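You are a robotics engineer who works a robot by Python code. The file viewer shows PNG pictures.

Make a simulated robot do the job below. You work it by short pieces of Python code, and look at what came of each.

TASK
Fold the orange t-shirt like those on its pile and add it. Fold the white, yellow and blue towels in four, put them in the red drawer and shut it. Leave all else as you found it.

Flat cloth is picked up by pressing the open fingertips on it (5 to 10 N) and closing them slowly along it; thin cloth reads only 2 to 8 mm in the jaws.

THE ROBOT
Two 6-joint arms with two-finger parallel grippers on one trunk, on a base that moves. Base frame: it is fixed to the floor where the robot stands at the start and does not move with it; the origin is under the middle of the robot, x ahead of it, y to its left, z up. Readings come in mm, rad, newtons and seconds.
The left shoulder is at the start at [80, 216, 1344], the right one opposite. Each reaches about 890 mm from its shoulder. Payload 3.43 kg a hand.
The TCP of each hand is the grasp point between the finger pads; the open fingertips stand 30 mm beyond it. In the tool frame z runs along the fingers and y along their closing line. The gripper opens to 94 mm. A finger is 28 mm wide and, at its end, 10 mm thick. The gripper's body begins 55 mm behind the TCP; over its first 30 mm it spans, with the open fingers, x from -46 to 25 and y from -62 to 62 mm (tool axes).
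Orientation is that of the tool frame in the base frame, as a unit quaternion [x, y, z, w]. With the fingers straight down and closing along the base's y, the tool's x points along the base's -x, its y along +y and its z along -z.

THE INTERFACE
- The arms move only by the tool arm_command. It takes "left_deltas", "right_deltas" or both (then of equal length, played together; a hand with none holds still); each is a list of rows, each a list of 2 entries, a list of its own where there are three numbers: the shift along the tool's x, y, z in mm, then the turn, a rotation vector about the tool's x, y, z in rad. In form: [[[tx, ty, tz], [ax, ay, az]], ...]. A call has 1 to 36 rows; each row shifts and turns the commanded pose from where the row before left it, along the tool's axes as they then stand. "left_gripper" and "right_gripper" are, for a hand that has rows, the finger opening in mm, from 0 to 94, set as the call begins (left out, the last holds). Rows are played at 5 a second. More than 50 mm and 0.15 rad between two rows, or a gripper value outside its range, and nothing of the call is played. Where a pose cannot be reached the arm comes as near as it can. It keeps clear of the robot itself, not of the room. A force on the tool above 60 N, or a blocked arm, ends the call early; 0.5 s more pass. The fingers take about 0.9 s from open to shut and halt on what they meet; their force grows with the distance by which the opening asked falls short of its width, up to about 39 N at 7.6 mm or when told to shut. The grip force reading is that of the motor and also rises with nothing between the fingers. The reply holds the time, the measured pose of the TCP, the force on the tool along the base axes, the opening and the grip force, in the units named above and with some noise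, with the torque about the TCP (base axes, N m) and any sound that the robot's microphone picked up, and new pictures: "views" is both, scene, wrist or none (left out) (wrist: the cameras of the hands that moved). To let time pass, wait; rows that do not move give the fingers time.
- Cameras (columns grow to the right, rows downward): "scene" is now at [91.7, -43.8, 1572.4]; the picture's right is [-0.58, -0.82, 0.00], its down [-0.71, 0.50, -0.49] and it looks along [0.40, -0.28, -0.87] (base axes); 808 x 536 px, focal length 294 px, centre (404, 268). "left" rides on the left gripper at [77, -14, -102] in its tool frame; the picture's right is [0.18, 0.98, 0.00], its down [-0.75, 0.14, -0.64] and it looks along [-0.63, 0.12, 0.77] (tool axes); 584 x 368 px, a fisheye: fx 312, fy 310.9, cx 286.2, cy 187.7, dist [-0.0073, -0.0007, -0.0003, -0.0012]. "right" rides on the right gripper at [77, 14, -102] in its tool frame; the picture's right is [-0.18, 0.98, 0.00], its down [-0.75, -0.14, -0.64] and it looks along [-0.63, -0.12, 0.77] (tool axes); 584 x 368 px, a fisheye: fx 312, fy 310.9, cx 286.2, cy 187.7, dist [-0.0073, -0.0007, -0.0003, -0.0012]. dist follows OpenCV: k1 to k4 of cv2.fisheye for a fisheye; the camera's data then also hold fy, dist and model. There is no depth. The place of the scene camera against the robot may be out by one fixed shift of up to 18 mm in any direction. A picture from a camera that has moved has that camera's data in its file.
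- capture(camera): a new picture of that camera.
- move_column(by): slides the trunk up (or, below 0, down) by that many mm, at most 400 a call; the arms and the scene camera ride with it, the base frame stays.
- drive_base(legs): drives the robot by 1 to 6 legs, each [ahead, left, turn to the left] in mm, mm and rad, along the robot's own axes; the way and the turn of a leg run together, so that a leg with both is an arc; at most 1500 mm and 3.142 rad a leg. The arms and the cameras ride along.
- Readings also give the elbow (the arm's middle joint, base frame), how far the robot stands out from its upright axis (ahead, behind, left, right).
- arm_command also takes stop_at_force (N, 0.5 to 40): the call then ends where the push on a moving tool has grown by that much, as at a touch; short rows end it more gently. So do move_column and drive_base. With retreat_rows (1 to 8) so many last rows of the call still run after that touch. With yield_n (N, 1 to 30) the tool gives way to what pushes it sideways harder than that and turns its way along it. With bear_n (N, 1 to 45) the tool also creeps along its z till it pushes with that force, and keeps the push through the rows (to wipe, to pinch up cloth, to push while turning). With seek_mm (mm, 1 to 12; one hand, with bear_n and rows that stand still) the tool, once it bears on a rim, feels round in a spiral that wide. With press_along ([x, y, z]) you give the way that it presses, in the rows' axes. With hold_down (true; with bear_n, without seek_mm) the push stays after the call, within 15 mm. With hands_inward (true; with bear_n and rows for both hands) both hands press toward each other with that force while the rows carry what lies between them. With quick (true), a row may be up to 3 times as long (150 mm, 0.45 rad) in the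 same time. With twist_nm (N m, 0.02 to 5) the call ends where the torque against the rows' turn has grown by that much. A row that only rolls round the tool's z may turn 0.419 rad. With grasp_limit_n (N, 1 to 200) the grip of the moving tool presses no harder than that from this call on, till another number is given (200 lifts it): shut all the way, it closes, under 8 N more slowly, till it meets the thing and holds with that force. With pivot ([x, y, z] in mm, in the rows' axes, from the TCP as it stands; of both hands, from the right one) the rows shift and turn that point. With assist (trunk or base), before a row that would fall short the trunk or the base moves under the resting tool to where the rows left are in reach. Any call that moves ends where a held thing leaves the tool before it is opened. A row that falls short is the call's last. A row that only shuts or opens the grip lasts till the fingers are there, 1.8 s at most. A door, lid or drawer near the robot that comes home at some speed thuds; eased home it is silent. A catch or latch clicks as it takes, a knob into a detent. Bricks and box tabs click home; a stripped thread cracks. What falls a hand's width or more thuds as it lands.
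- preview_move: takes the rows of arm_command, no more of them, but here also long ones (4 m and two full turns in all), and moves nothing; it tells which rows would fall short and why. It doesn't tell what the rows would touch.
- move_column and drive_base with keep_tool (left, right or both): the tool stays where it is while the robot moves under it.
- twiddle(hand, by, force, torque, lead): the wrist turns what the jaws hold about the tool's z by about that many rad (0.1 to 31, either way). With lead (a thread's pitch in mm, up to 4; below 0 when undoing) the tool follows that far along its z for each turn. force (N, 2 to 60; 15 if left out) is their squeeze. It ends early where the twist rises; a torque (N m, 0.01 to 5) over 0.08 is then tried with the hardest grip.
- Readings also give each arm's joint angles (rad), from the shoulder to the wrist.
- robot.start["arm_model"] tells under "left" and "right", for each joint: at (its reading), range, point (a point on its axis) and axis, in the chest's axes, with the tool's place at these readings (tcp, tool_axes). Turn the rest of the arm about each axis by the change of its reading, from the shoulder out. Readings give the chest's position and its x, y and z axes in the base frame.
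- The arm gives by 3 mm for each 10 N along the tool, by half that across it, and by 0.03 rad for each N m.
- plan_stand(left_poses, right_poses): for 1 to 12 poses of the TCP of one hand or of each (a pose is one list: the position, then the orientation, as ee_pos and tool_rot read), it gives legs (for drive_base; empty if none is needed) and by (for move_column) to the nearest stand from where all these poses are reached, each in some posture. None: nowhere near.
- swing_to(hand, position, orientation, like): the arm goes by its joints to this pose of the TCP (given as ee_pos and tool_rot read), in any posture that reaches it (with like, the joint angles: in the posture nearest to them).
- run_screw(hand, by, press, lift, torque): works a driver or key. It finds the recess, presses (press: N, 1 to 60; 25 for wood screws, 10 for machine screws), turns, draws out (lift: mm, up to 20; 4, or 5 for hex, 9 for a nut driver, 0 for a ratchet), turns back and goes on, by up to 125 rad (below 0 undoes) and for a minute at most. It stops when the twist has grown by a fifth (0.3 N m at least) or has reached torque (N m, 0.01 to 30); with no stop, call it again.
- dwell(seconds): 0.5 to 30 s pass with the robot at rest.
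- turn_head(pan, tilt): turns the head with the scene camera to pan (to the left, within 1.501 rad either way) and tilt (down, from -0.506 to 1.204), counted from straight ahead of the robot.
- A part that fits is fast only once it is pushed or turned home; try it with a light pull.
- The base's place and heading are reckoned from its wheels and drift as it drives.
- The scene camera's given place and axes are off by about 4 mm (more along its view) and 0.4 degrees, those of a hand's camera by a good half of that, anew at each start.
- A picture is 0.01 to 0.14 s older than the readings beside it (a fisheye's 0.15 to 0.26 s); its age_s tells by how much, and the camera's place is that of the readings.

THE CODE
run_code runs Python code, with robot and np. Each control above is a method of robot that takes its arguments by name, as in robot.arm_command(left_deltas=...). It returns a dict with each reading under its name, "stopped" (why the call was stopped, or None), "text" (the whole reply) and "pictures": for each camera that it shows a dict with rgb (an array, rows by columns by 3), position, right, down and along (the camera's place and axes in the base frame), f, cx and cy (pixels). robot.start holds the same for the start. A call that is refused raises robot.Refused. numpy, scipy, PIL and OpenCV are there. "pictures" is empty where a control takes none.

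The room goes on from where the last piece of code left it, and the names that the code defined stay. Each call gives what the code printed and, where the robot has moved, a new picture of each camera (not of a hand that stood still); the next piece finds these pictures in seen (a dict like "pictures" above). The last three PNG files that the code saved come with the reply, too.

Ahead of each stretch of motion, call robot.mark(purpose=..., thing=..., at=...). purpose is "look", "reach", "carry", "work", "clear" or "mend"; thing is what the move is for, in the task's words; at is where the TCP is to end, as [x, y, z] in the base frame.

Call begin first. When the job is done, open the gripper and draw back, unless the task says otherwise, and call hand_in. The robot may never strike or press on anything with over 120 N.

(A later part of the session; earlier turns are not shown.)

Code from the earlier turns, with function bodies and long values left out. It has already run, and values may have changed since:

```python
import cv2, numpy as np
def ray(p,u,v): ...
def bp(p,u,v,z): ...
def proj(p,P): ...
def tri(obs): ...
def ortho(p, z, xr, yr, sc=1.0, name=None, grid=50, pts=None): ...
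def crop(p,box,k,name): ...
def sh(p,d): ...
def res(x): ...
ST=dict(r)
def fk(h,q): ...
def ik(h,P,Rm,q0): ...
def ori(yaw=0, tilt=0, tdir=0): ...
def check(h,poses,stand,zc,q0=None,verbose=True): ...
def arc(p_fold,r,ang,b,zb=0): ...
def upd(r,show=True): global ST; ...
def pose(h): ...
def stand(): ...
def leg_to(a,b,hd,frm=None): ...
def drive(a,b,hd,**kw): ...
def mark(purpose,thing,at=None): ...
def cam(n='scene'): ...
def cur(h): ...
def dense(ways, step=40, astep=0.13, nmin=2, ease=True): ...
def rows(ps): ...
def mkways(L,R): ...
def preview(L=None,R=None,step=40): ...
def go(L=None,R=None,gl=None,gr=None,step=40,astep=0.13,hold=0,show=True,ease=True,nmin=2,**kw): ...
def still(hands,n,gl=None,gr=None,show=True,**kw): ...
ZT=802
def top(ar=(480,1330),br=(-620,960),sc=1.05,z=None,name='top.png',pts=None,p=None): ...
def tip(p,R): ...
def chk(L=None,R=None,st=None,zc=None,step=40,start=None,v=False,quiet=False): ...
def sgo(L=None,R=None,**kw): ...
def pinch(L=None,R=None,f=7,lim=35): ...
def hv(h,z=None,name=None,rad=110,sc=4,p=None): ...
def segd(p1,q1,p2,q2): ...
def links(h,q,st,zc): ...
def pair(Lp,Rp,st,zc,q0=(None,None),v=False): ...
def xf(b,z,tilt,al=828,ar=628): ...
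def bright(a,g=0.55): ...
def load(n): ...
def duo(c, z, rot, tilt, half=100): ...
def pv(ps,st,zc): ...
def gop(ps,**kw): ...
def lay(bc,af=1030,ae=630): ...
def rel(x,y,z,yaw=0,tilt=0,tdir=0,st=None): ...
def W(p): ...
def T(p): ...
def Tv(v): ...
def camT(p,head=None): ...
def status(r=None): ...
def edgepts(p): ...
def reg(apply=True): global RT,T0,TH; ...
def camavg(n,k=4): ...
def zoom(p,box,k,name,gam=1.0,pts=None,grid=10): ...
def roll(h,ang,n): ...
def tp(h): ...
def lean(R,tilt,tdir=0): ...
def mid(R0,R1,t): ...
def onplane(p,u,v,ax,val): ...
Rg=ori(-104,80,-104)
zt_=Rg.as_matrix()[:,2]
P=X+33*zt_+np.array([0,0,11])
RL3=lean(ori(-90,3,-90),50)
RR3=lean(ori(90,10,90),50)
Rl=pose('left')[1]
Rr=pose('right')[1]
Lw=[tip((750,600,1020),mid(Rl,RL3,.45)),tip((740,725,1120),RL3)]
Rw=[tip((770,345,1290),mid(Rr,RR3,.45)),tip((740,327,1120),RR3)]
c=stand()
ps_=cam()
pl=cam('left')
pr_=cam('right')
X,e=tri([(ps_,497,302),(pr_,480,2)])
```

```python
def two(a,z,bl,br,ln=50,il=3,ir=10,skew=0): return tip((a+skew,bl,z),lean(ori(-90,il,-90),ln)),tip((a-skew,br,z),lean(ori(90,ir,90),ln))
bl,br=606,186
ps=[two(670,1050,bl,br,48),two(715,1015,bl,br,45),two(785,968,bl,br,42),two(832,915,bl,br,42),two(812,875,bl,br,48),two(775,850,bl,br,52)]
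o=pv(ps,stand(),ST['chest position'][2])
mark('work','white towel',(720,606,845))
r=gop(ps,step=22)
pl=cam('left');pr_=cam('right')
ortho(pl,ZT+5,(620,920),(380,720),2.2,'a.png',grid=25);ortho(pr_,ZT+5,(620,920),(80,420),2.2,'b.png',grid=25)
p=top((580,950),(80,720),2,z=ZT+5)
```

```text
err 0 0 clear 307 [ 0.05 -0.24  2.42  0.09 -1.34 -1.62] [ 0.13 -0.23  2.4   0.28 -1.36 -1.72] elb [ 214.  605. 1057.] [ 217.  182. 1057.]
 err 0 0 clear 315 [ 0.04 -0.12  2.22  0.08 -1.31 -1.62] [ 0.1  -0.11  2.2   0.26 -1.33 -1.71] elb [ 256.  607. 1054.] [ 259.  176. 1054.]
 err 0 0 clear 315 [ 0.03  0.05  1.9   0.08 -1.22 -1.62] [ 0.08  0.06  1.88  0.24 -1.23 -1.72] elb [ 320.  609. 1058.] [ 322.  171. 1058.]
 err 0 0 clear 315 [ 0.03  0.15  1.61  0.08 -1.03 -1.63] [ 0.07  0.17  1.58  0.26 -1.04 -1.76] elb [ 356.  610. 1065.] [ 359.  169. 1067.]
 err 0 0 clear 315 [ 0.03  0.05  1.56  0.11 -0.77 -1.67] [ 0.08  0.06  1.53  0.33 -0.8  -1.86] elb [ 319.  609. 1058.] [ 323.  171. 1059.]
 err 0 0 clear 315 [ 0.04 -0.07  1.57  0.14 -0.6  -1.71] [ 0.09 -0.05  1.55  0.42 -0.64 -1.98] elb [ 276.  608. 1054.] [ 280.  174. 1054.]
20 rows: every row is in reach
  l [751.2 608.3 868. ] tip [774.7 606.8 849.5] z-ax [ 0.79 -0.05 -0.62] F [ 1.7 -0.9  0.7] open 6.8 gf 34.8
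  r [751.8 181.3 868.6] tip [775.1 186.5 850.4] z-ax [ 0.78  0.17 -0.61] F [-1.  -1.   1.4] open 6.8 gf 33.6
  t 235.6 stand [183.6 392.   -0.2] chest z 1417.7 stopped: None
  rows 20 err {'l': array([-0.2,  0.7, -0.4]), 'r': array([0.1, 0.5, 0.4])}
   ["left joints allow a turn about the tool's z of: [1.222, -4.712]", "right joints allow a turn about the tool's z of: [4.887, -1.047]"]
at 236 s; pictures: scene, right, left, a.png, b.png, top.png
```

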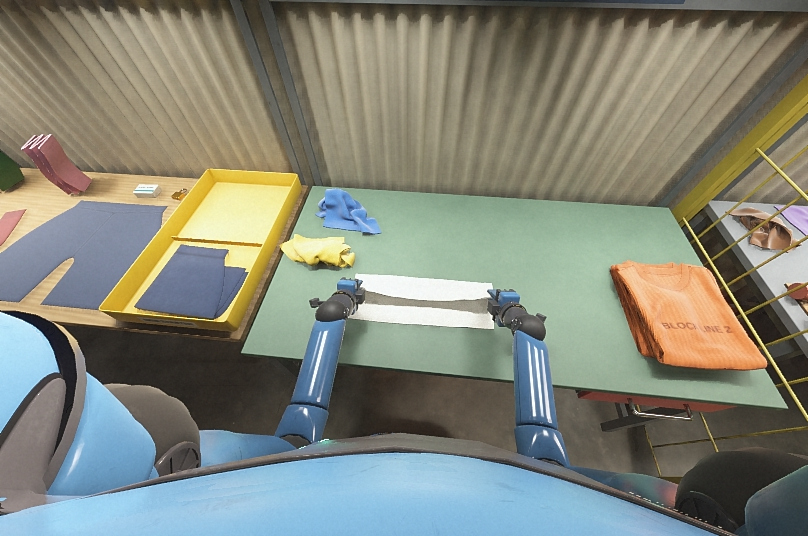

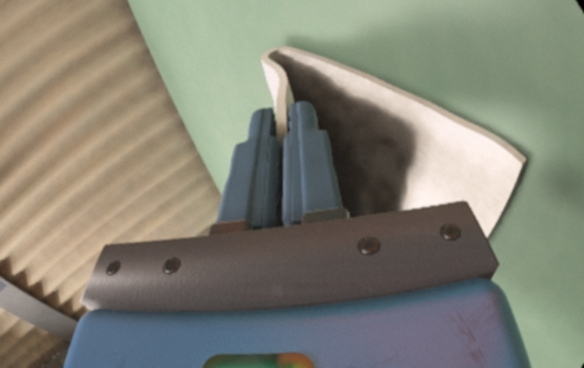

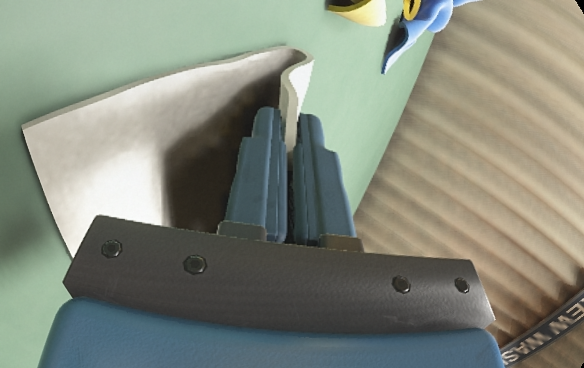

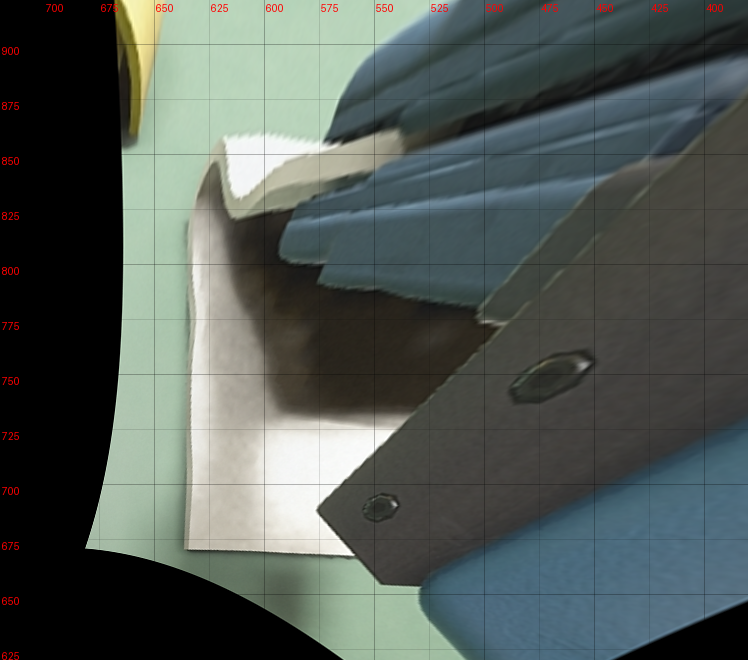

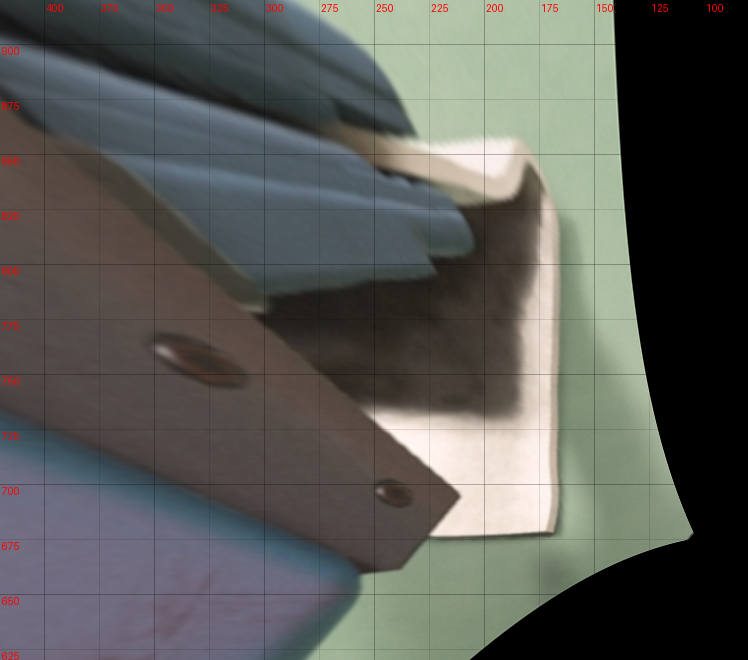

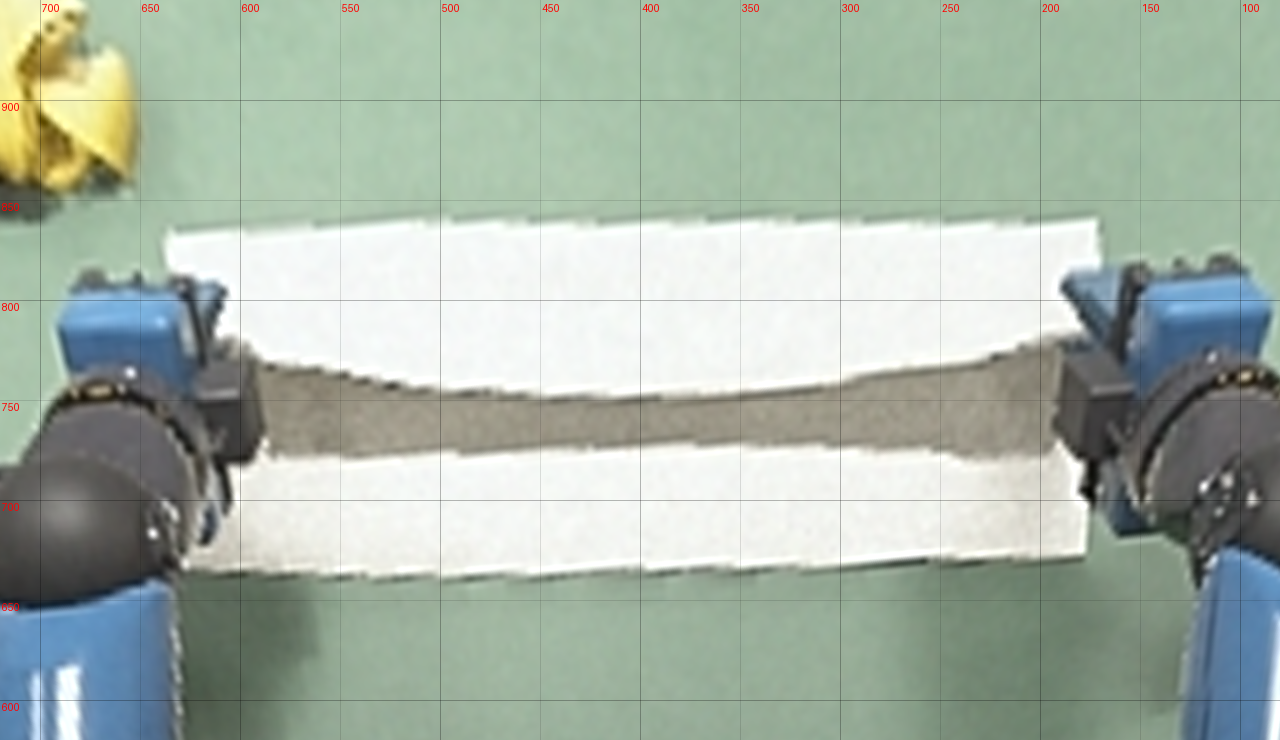

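```python
r=gop([two(740,838,612,184,54,skew=-3),two(711,827,614,183,56,skew=-4)],step=16)
pl=cam('left');pr_=cam('right')
zoom(pl,(60,0,380,230),3,'a.png');zoom(pr_,(200,0,520,230),3,'b.png')
p=top((580,950),(80,720),2,z=ZT+10)
```

```text
6 rows: every row is in reach
  l [683.2 616.  843.3] tip [708.1 614.4 826.7] z-ax [ 0.83 -0.05 -0.55] F [ 3.5 -1.4  0.7] open 7.0 gf 33.9
  r [690.6 178.  843.2] tip [715.  183.2 826.6] z-ax [ 0.81  0.18 -0.55] F [-0.5  0.1 -0.3] open 6.8 gf 33.5
  t 238.9 stand [183.7 392.   -0.2] chest z 1417.7 stopped: None
  rows 6 err {'l': array([ 1.1,  0.4, -0.5]), 'r': array([ 0.1,  0.2, -0.3])}
   ["left joints allow a turn about the tool's z of: [1.047, -4.887]", "right joints allow a turn about the tool's z of: [5.236, -0.698]"]
at 239 s; pictures: scene, right, left, a.png, b.png, top.png
```

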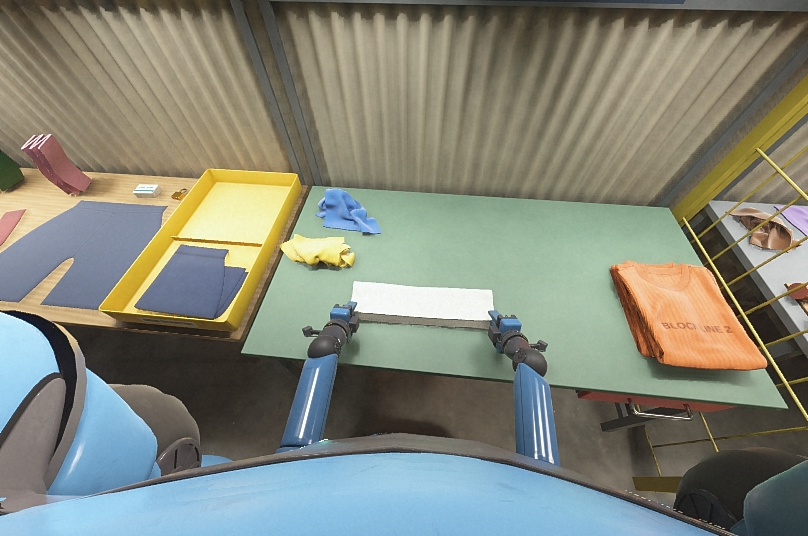

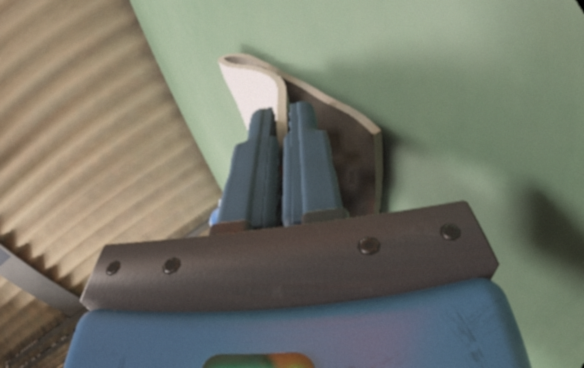

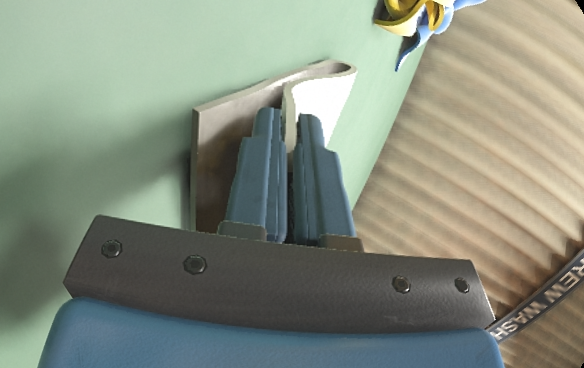

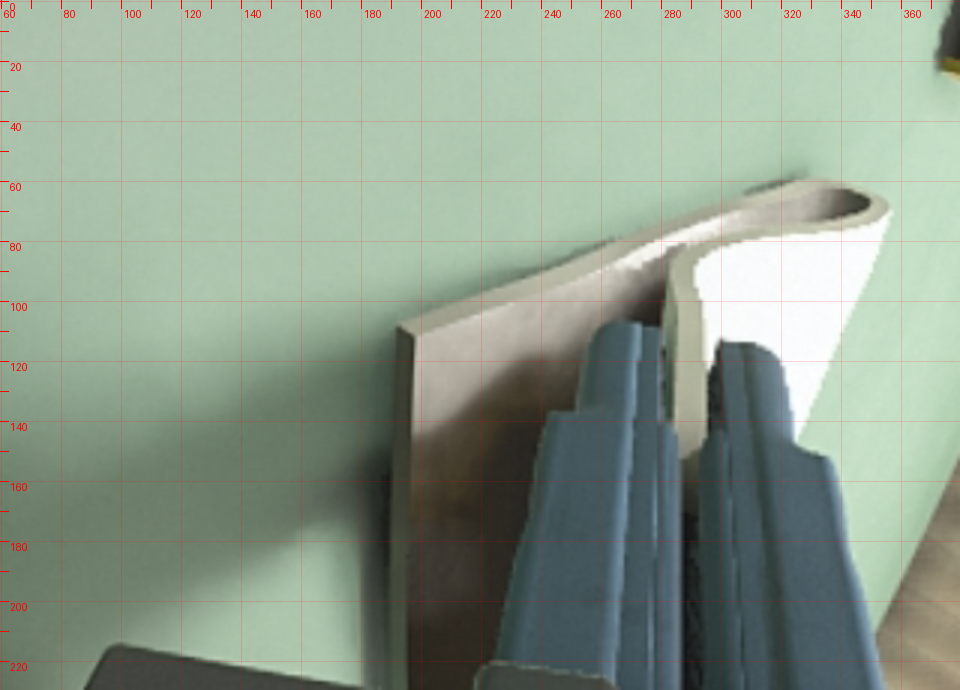

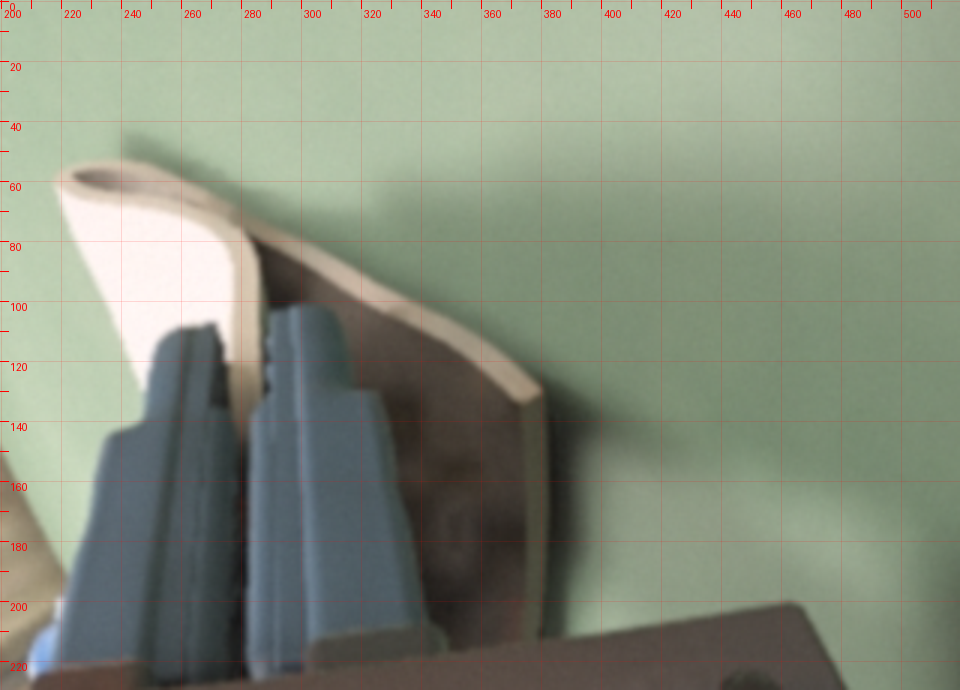

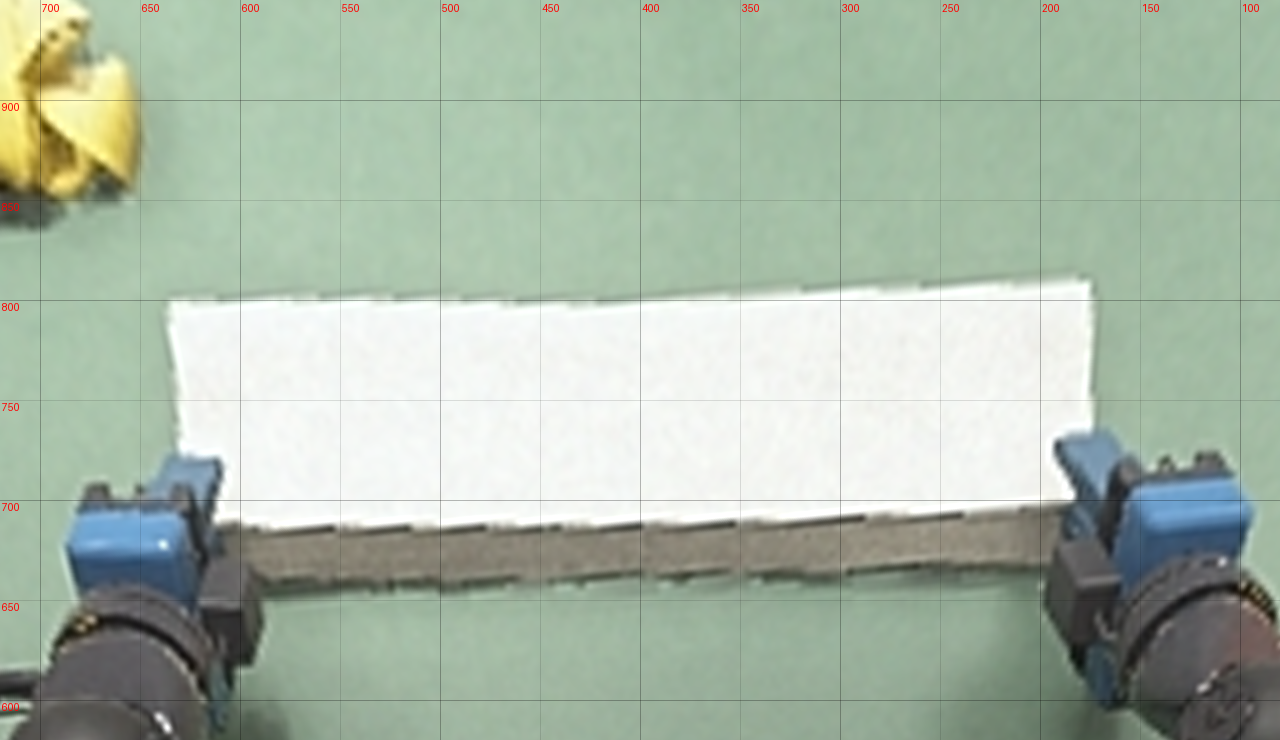

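```python
r=gop([two(704,826,615,183,56,skew=-4)],show=False)
mark('clear','white towel',(640,630,880))
r=still(['left','right'],1,gl=18,gr=18,show=False)
r=gop([two(662,832,622,176,55,skew=-4),two(640,880,630,170,40,skew=-4)],step=22)
p=top((580,950),(80,720),2,z=ZT+10)
```

```text
2 rows: every row is in reach
6 rows: every row is in reach
  l [616.4 631.9 902.5] tip [635.8 630.4 879.6] z-ax [ 0.65 -0.05 -0.76] F [ 2.1 -0.7 -0.7] open 18.0 gf 0.1
  r [625.  165.3 902.5] tip [643.9 170.4 879.8] z-ax [ 0.63  0.17 -0.76] F [-0.8 -0.5 -0.4] open 17.8 gf 0.1
  t 242.4 stand [183.7 392.   -0.2] chest z 1417.6 stopped: None
  rows 6 err {'l': array([-0.3,  0.4, -0.4]), 'r': array([ 0. ,  0.6, -0.1])}
   ["left joints allow a turn about the tool's z of: [1.222, -4.712]", "right joints allow a turn about the tool's z of: [4.887, -1.047]"]
at 242 s; pictures: scene, right, left, top.png
```

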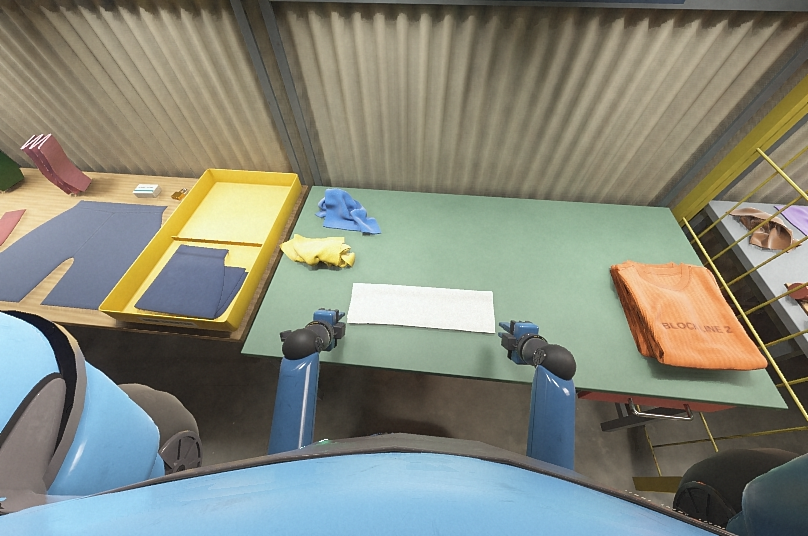

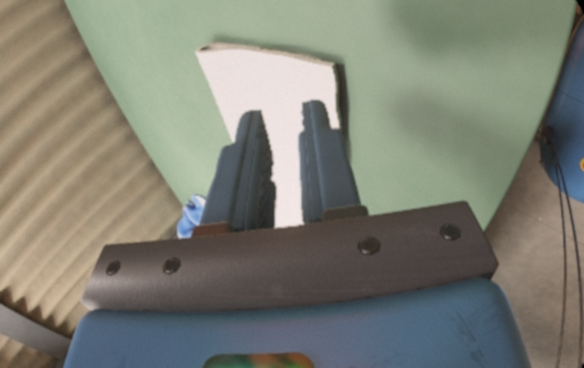

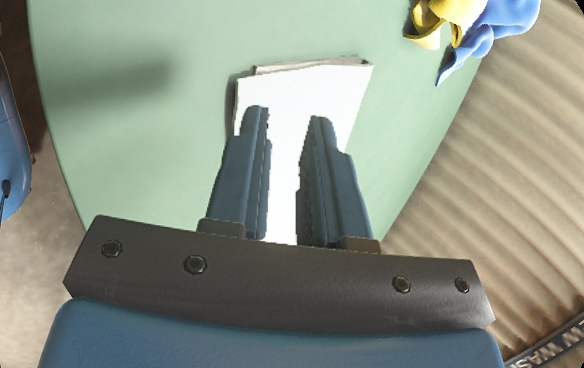

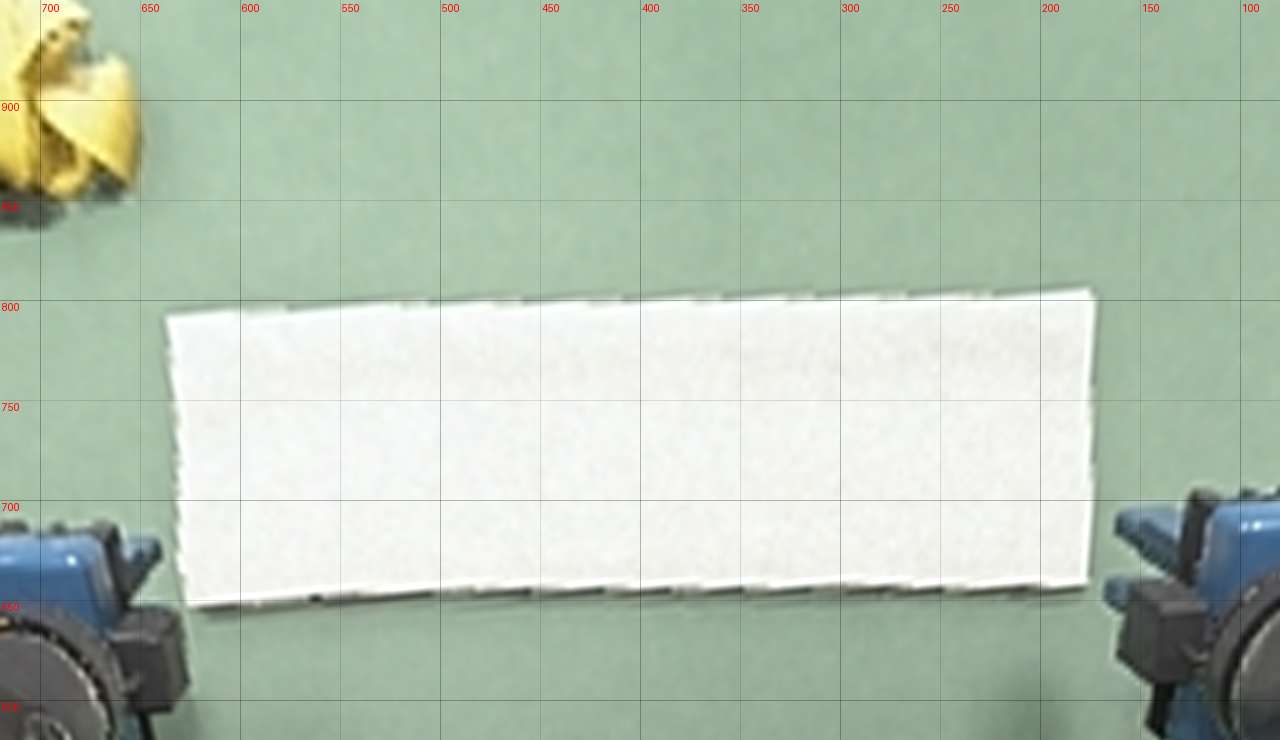

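```python
Rh=ori(60,70,-30)
for st,zc in[((235,250,-30),1300),((235,250,-30),1350)]:
    print(st,zc)
    check('right',[((440,-275,730),Rh),((498,-305,703),Rh),((350,-305,703),Rh),((170,-305,703),Rh)],st,zc)
    check('right',[tip((400,-430,880),ori(0,0,0)),tip((400,-220,680),ori(0,22,-90)),tip((270,-220,680),ori(0,22,-90))],st,zc)
check('right',[tip((735,403,810),ori(0)),tip((735,403,900),ori(0)),tip((700,380,1050),ori(0,25,0))],(235,420,0),1350)
```

```text
(235, 250, -30) 1300
r [ 440. -275.  730.] err 18 [ 0.64 -0.31  1.6   1.23 -0.61 -3.  ] elbow [167.  92. 944.]
r [ 498. -305.  703.] err 19 [ 0.49 -0.14  1.38  1.27 -0.45 -3.  ] elbow [189.  36. 936.]
r [ 350. -305.  703.] err 44 [ 1.   -0.26  1.56  1.12 -0.92 -3.  ] elbow [193.  82. 941.]
r [ 170. -305.  703.] err 84 [ 1.6  -0.13  1.53  1.   -1.49 -3.  ] elbow [202.  33. 936.]
r [ 400. -430.  910.] err 13 [ 0.63  0.46  1.6  -0.   -2.01 -1.15] elbow [ 276. -153.  992.]
r [ 400.  -208.8  707.8] err 0 [ 0.13 -0.27  1.82 -0.31 -1.32 -0.61] elbow [148.  60. 941.]
r [ 270.  -208.8  707.8] err 0 [ 0.6  -0.5   1.98 -0.18 -1.13 -1.08] elbow [136. 151. 964.]
(235, 250, -30) 1350
r [ 440. -275.  730.] err 0 [ 0.68 -0.22  1.28 -1.47  0.64 -0.4 ] elbow [181.  63. 988.]
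r [ 498. -305.  703.] err 0 [ 0.52 -0.02  0.97 -1.18  0.53 -0.64] elbow [212.  -3. 987.]
r [ 350. -305.  703.] err 0 [ 1.1  -0.12  1.08 -1.61  1.   -0.52] elbow [197.  30. 986.]
r [ 170. -305.  703.] err 0 [ 1.74  0.09  0.84 -1.95  1.49 -0.66] elbow [152. -30. 993.]
r [ 400. -430.  910.] err 0 [ 0.63  0.44  1.49 -0.   -1.93 -1.15] elbow [ 273. -147. 1037.]
r [ 400.  -208.8  707.8] err 0 [ 0.13 -0.24  1.64 -0.33 -1.18 -0.56] elbow [156.  54. 989.]
r [ 270.  -208.8  707.8] err 0 [ 0.6  -0.46  1.79 -0.19 -0.99 -1.05] elbow [ 142.  139. 1009.]
r [735. 403. 840.] err 0 [-0.44  0.31  1.46  0.   -1.78  0.44] elbow [ 447.  267. 1017.]
r [735. 403. 930.] err 6 [-0.44  0.36  1.68  0.   -2.01  0.44] elbow [ 460.  273. 1023.]
r [ 687.3  380.  1077.2] err 28 [-0.56  0.19  2.34 -0.27 -2.01  0.37] elbow [ 402.  259. 1001.]
at 242 s; pictures: none, as the robot has not moved
```

```python
Rh=ori(-115,62,-25); st=(235,240,-30); zc=1330
o=check('right',[((520,-60,900),ori(0,25,-10)),((440,-230,800),ori(-70,45,-25)),((435,-275,738),Rh),((490,-305,707),Rh),((350,-305,707),Rh),((170,-305,707),Rh)],st,zc)
mark('reach','red drawer',(490,-305,707))
r=sgo([rel(430,230,975,-40,30)],[rel(420,-215,975,20,30)],step=45,astep=0.14,gl=50,gr=36,show=False)
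r=drive(*st)
r=upd(robot.move_column(by=zc-ST['chest position'][2]))
reg(False)
p=top((300,900),(-650,100),1.5,z=703)
```

```text
r [520. -60. 900.] err 0 [-0.28 -0.25  2.3   0.03 -1.62 -0.23] elbow [145.  26. 970.]
r [ 440. -230.  800.] err 0 [ 0.5  -0.39  1.96  0.5  -0.94  0.04] elbow [142. 102. 981.]
r [ 435. -275.  738.] err 0 [ 0.71 -0.28  1.52  1.2  -0.74  0.04] elbow [175.  74. 972.]
r [ 490. -305.  707.] err 0 [ 0.56 -0.1   1.26  1.31 -0.58 -0.03] elbow [196.  14. 966.]
r [ 350. -305.  707.] err 0 [ 1.09 -0.19  1.34  1.23 -1.05 -0.23] elbow [198.  46. 967.]
r [ 170. -305.  707.] err 0 [ 1.71 -0.01  1.16  1.03 -1.56 -0.48] elbow [176. -13. 967.]
11 rows: every row is in reach
  l [ 711.1  231.1 1001.1] tip [724.1 223.7 975.1] z-ax [ 0.43 -0.25 -0.87] F [ 2.2 -1.   0.3] open 50.0 gf 0.0
  r [ 480.2 -151.  1001.2] tip [ 493.3 -158.4  975.2] z-ax [ 0.44 -0.25 -0.87] F [-0.2 -1.1  0.8] open 35.8 gf 0.0
  t 247.5 stand [237.  240.  -29.7] chest z 1417.7 stopped: None
  l [711.4 232.6 914.3] tip [724.4 225.2 888.3] z-ax [ 0.43 -0.25 -0.87] F [ 1.7 -1.   0.7] open 50.0 gf 0.0
  r [ 480.7 -149.3  914.6] tip [ 493.8 -156.7  888.7] z-ax [ 0.44 -0.25 -0.86] F [-2.1 -1.6 -0.1] open 35.8 gf 0.1
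  t 249.2 stand [237.  240.2 -29.7] chest z 1329.7 stopped: None
reg 101 shift [1.3 1.3] deg -0.74 resid {(1, -562): -1.3, (1, 920): 1.9, (0, 528): 2.3, (0, 1288): -1.7}
at 249 s; pictures: scene, right, left, top.png
```

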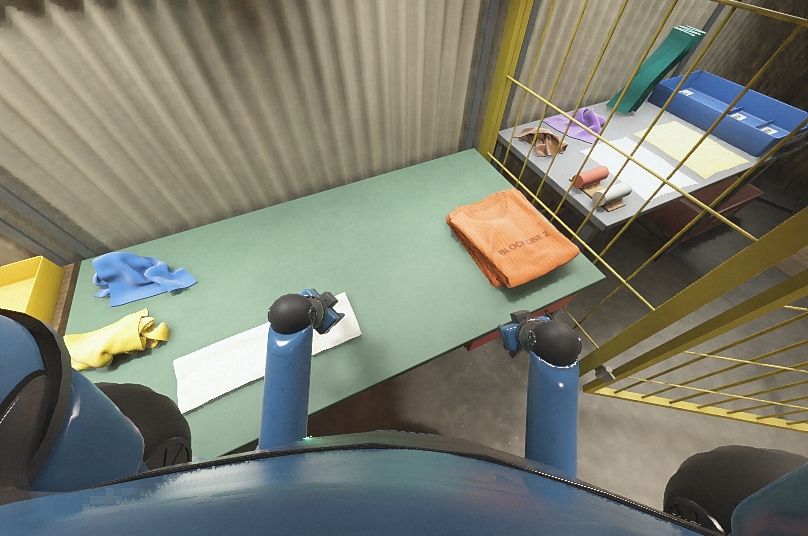

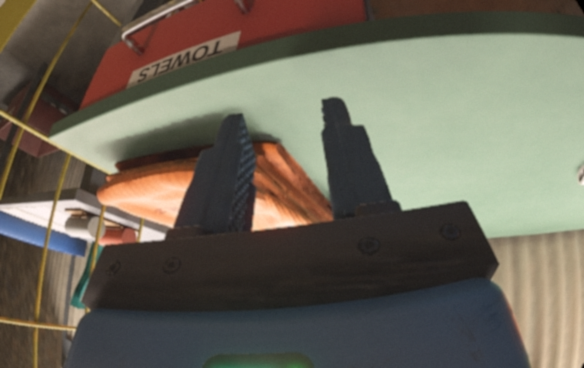

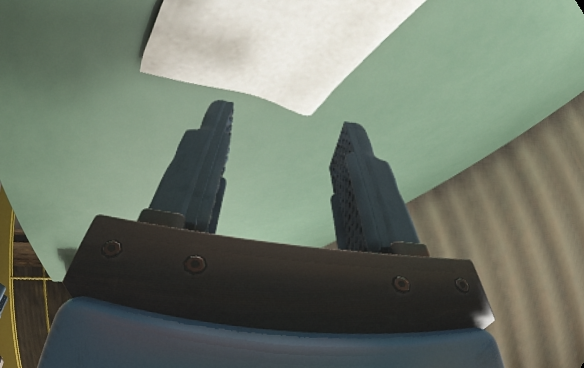

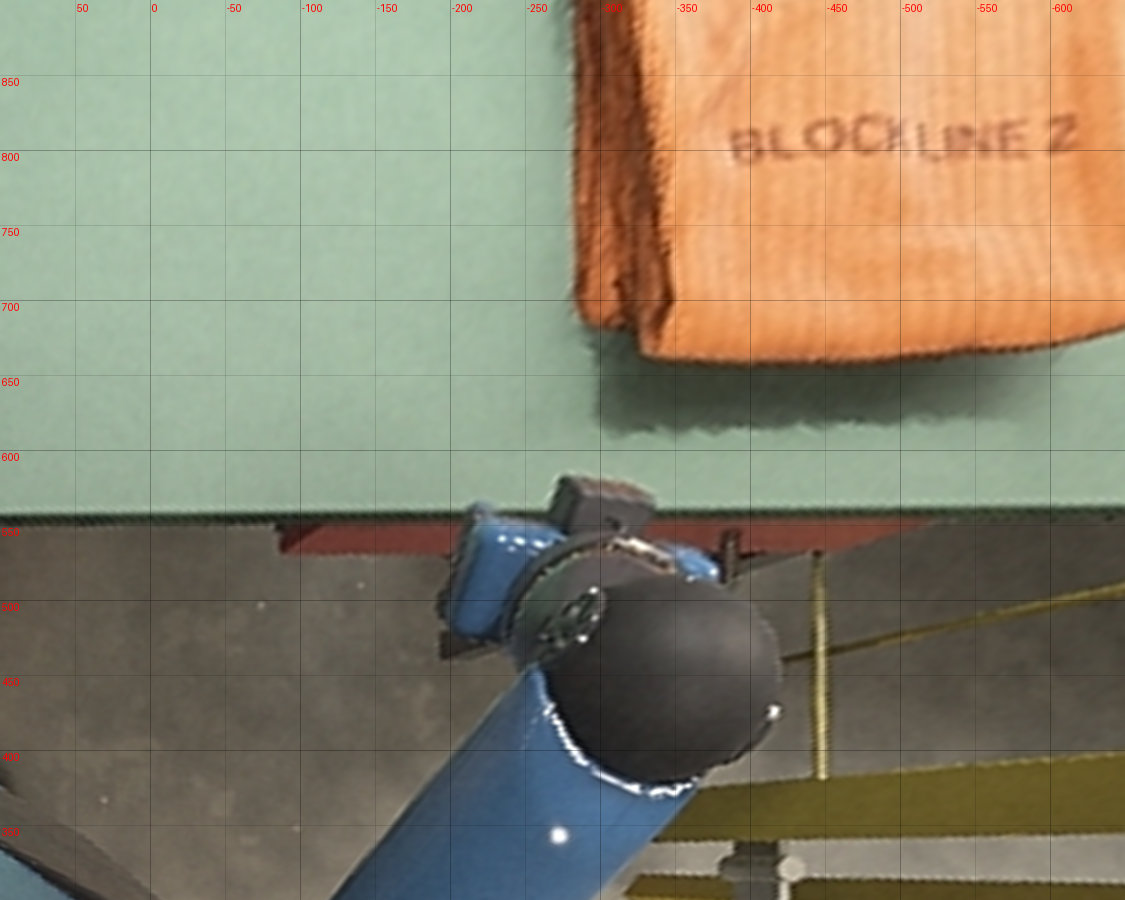

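```python
reg()
pA=cam('right')
r=sgo(R=[((440,-220,810),ori(-65,45,-25)),((428,-275,740),Rh)],step=40,astep=0.14)
pB=cam('right'); zoom(pB,(100,0,460,240),3,'a.png',0.7,pts=[(498,-233,701),(498,-312,701),(498,-391,701),(539,-233,701),(539,-391,701)])
zoom(pA,(80,0,300,110),5,'b.png',0.7,pts=[(498,-233,701),(498,-312,701),(498,-391,701),(539,-233,701),(539,-391,701)])
```

```text
reg 103 shift [0.9 1.1] deg -0.68 resid {(1, -562): -0.8, (1, 920): 2.4, (0, 528): 2.1, (0, 1288): -2.0}
16 rows: right hand would fall short: row 7, 8, 9, 10, 11, 12, 13, 14, 15, 16 (row 7: the arm would meet the robot's body; short by 16.0 mm and 0.122 rad; the last pose is in reach with the trunk moved by 50.0 mm; with assist the robot looks for a place from which the rows are in reach)
r maxerr 0 bad [] / 15 qmin [ 0.01 -0.4   1.52  0.   -1.54 -0.35] qmax [ 0.75 -0.27  2.38  1.19 -0.79  0.03] elbow zmin 971
Traceback (most recent call last):
  File "code86", line 4, in <module>
    r=sgo(R=[((440,-220,810),ori(-65,45,-25)),((428,-275,740),Rh)],step=40,astep=0.14)
  File "code17", line 16, in sgo
    chk(L,R); raise RuntimeError('out of reach')
              ^^^^^^^^^^^^^^^^^^^^^^^^^^^^^^^^^^
RuntimeError: out of reach
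at 249 s; pictures: scene
```

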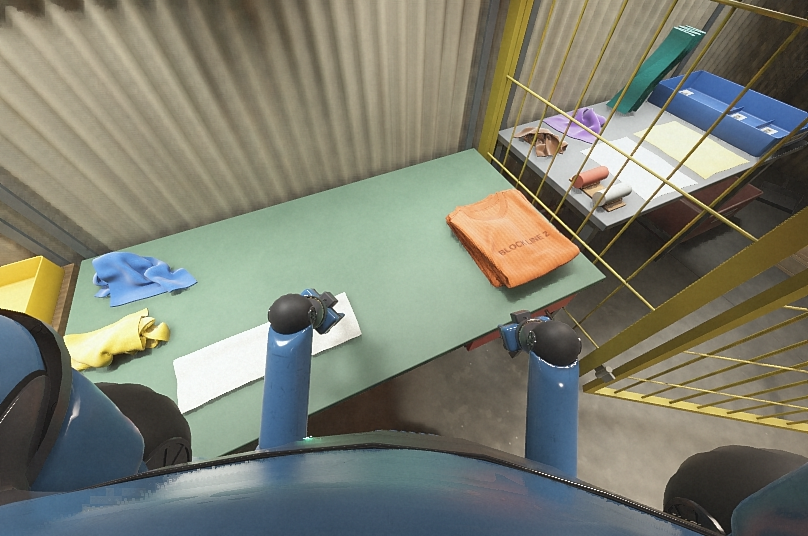

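```python
Rh=ori(-110,58,-22)
way=[((450,-270,870),ori(-45,35,-22)),((440,-310,790),ori(-90,50,-22)),((445,-300,735),Rh)]
pr=preview(R=way+[((490,-320,707),Rh),((170,-320,707),Rh)],step=48)
if 'every row' in pr['text']:
    r=sgo(R=way,step=40,astep=0.14)
    pB=cam('right'); zoom(pB,(100,0,460,240),3,'a.png',0.7,pts=[(498,-233,701),(498,-312,701),(498,-391,701),(539,-233,701),(539,-391,701)])
zoom(pA,(80,0,300,110),5,'b.png',0.7,pts=[(498,-233,701),(498,-312,701),(498,-391,701),(539,-233,701),(539,-391,701)])
```

```text
50 rows: every row is in reach
16 rows: every row is in reach
  l [712.2 234.8 913.7] tip [725.  227.2 887.7] z-ax [ 0.43 -0.25 -0.87] F [ 1.6 -1.1  0.8] open 50.0 gf 0.0
  r [ 445.2 -300.2  734.2] tip [ 468.9 -309.7  718.4] z-ax [ 0.79 -0.32 -0.53] F [-0.8 -0.7  0.4] open 35.8 gf 0.0
  t 252.6 stand [237.9 248.  -30.3] chest z 1329.7 stopped: None
  rows 15 err {'r': array([ 0.2, -0.2, -0.8])}
   ["right joints allow a turn about the tool's z of: [2.793, -2.967]"]
at 253 s; pictures: scene, right, a.png, b.png
```

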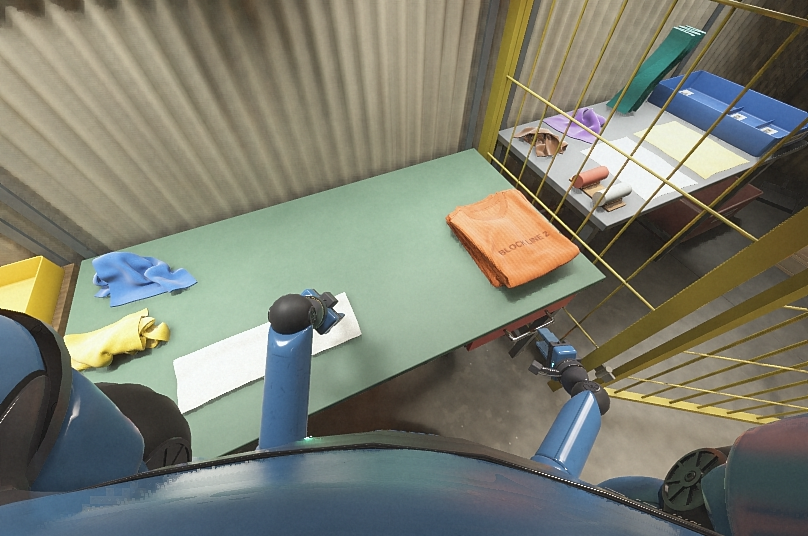

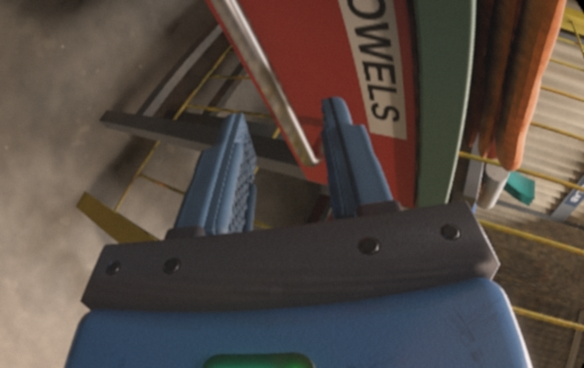

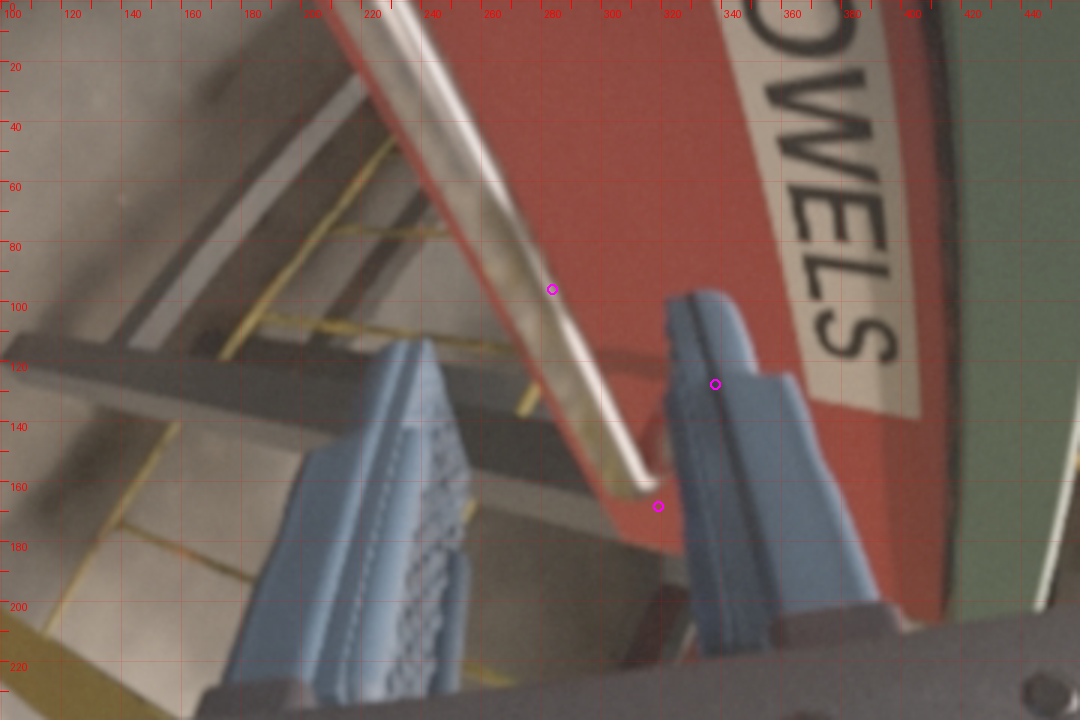

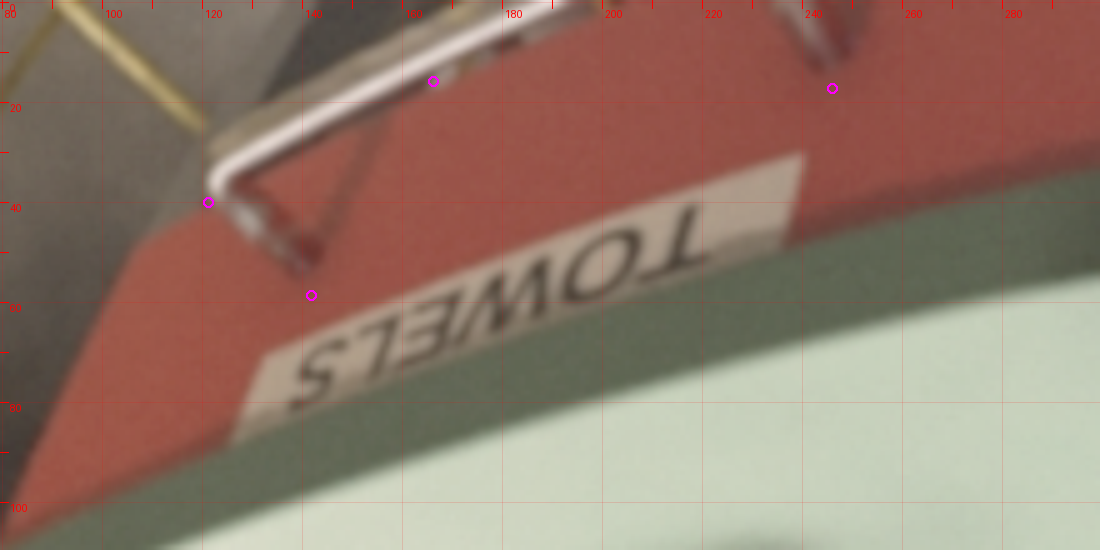

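```python
A=[];B=[]
for p_,u,v in[(pB,227,5),(pB,268,85),(pB,302,150),(pA,127,31),(pA,160,13)]:
    d=ray(p_,u,v);o=p_['position'];n=np.array([-d[2],d[0]]);n/=np.linalg.norm(n);A.append(n);B.append(n@o[[0,2]])
bar=np.linalg.lstsq(np.array(A),np.array(B),rcond=None)[0];print('bar',bar,np.array(A)@bar-B)
zt_=Rh.as_matrix()[:,2]; G=np.array([bar[0],-318,bar[1]])-9*zt_
print(G,G+30*zt_)
r=sgo(R=[(G,Rh)],step=20,stop_at_force=10)
r=still(['right'],1,gr=0,grasp_limit_n=200)
```

```text
bar [490.2 702.7] [-0.8  0.3  0.5  0.1 -0.1]
[ 483.1 -315.1  707.4] [ 506.7 -324.7  691.5]
4 rows: every row is in reach
  l [712.2 234.7 913.6] tip [725.  227.1 887.6] z-ax [ 0.43 -0.25 -0.87] F [ 1.7 -1.   0.7] open 50.0 gf 0.0
  r [ 482.8 -314.5  707.2] tip [ 506.4 -324.   691.4] z-ax [ 0.79 -0.32 -0.53] F [-0.8 -0.6  1. ] open 35.8 gf 0.0
  t 255.0 stand [237.9 248.  -30.3] chest z 1329.7 stopped: None
  rows 4 err {'r': array([-0.4,  0.6, -0.2])}
   ["right joints allow a turn about the tool's z of: [2.967, -2.967]"]
  l [712.  234.3 913.7] tip [724.8 226.7 887.7] z-ax [ 0.43 -0.25 -0.87] F [ 2.5 -1.1  0.7] open 50.0 gf 0.1
  r [ 482.  -314.1  705.6] tip [ 505.5 -323.6  689.6] z-ax [ 0.79 -0.32 -0.53] F [-5.1  0.2  0.5] open 16.0 gf 39.6
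  t 256.0 stand [237.8 247.9 -30.3] chest z 1329.6 stopped: None
   ["right joints allow a turn about the tool's z of: [2.967, -2.967]"]
at 256 s; pictures: scene, right
```

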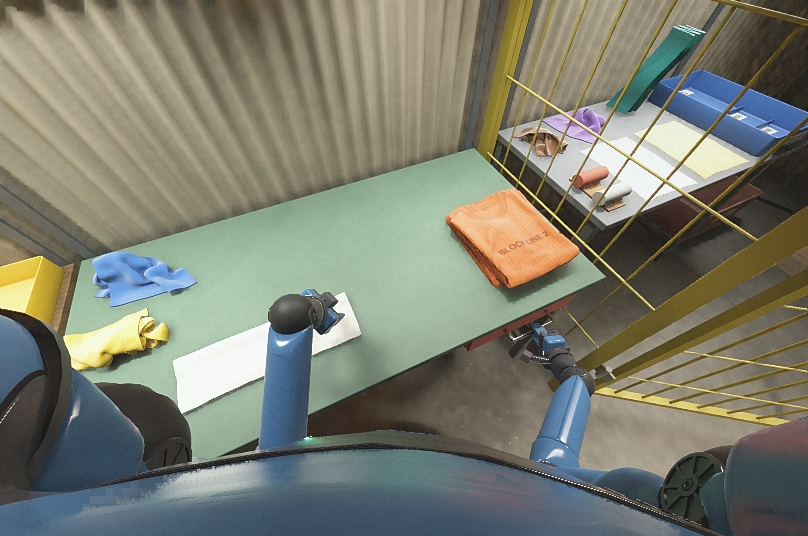

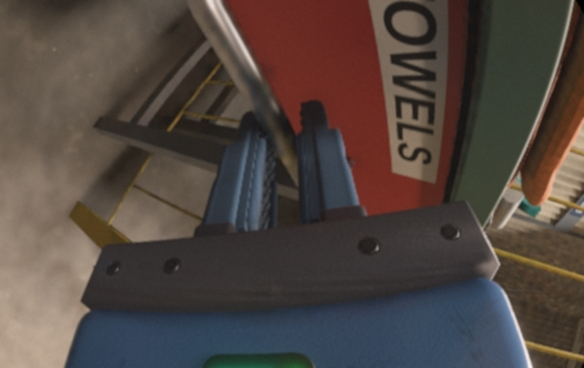

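```python
P,Rr=pose('right')
mark('work','red drawer',P+[-300,0,0])
r=go(R=[(P+[-25,0,0],Rr)],step=10,stop_at_force=30,show=True)
if not r['stopped']:
    P1=pose('right')[0]
    r=go(R=[(P1+[-190,0,0],Rr)],step=20,yield_n=12)
```

```text
l [712.5 234.6 913.4] tip [725.3 227.  887.4] z-ax [ 0.43 -0.25 -0.87] F [ 1.3 -1.3  1.9] open 50.0 gf 0.0
  r [ 458.6 -313.8  705.4] tip [ 482.3 -323.2  689.6] z-ax [ 0.79 -0.31 -0.53] F [ 0.2  4.2 -2.2] open 15.6 gf 39.1
  t 257.5 stand [237.9 248.  -30.3] chest z 1329.6 stopped: None
  rows 4 err {'r': array([ 1.7,  0.3, -0.2])}
   ["right joints allow a turn about the tool's z of: [2.967, -2.967]"]
  l [712.2 234.1 913.5] tip [725.  226.6 887.5] z-ax [ 0.43 -0.25 -0.87] F [ 1.3 -1.3  1.9] open 50.0 gf 0.1
  r [ 268.4 -311.5  705.8] tip [ 291.7 -320.9  689.5] z-ax [ 0.78 -0.31 -0.54] F [ 0.9 -4.2  1.4] open 14.8 gf 38.8
  t 260.1 stand [237.9 248.  -30.3] chest z 1329.7 stopped: None
  rows 11 err {'r': array([-0.2,  2.3,  0.4])}
   ["right joints allow a turn about the tool's z of: [3.316, -2.618]"]
at 260 s; pictures: scene, right
```

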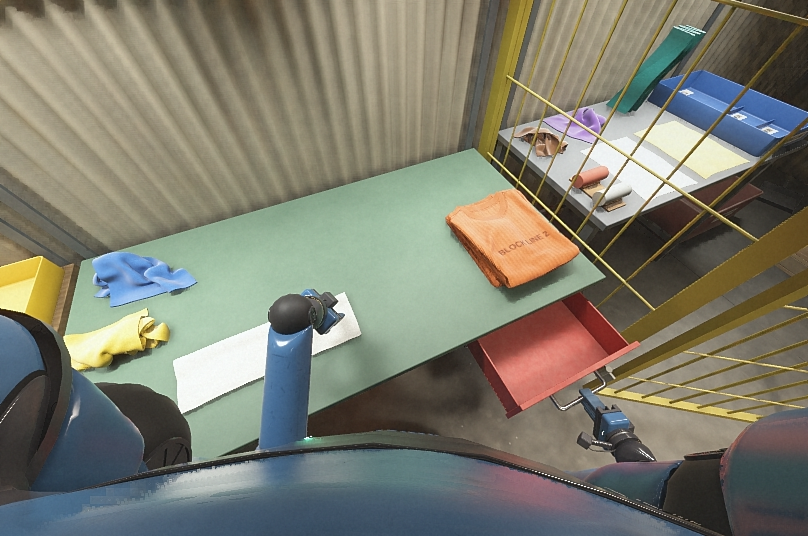

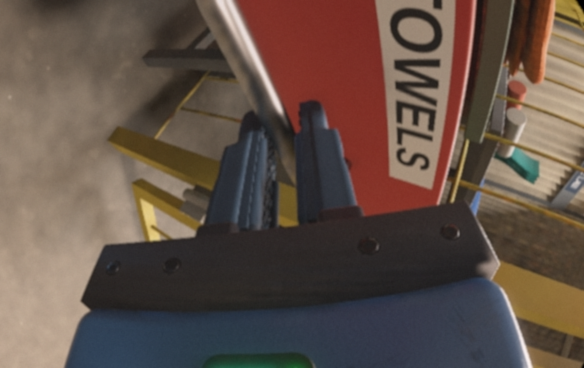

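```python
import inspect
status()
p=cam('scene')
from PIL import Image
Image.fromarray(p['rgb']).resize((1616,1072),Image.LANCZOS).save('s.png')
```

```text
  l [712.2 234.1 913.5] tip [725.  226.6 887.5] z-ax [ 0.43 -0.25 -0.87] F [ 1.3 -1.3  1.9] open 50.0 gf 0.1
  r [ 268.4 -311.5  705.8] tip [ 291.7 -320.9  689.5] z-ax [ 0.78 -0.31 -0.54] F [ 0.9 -4.2  1.4] open 14.8 gf 38.8
  t 260.1 stand [237.9 248.  -30.3] chest z 1329.7 stopped: None
at 260 s; pictures: s.png
```

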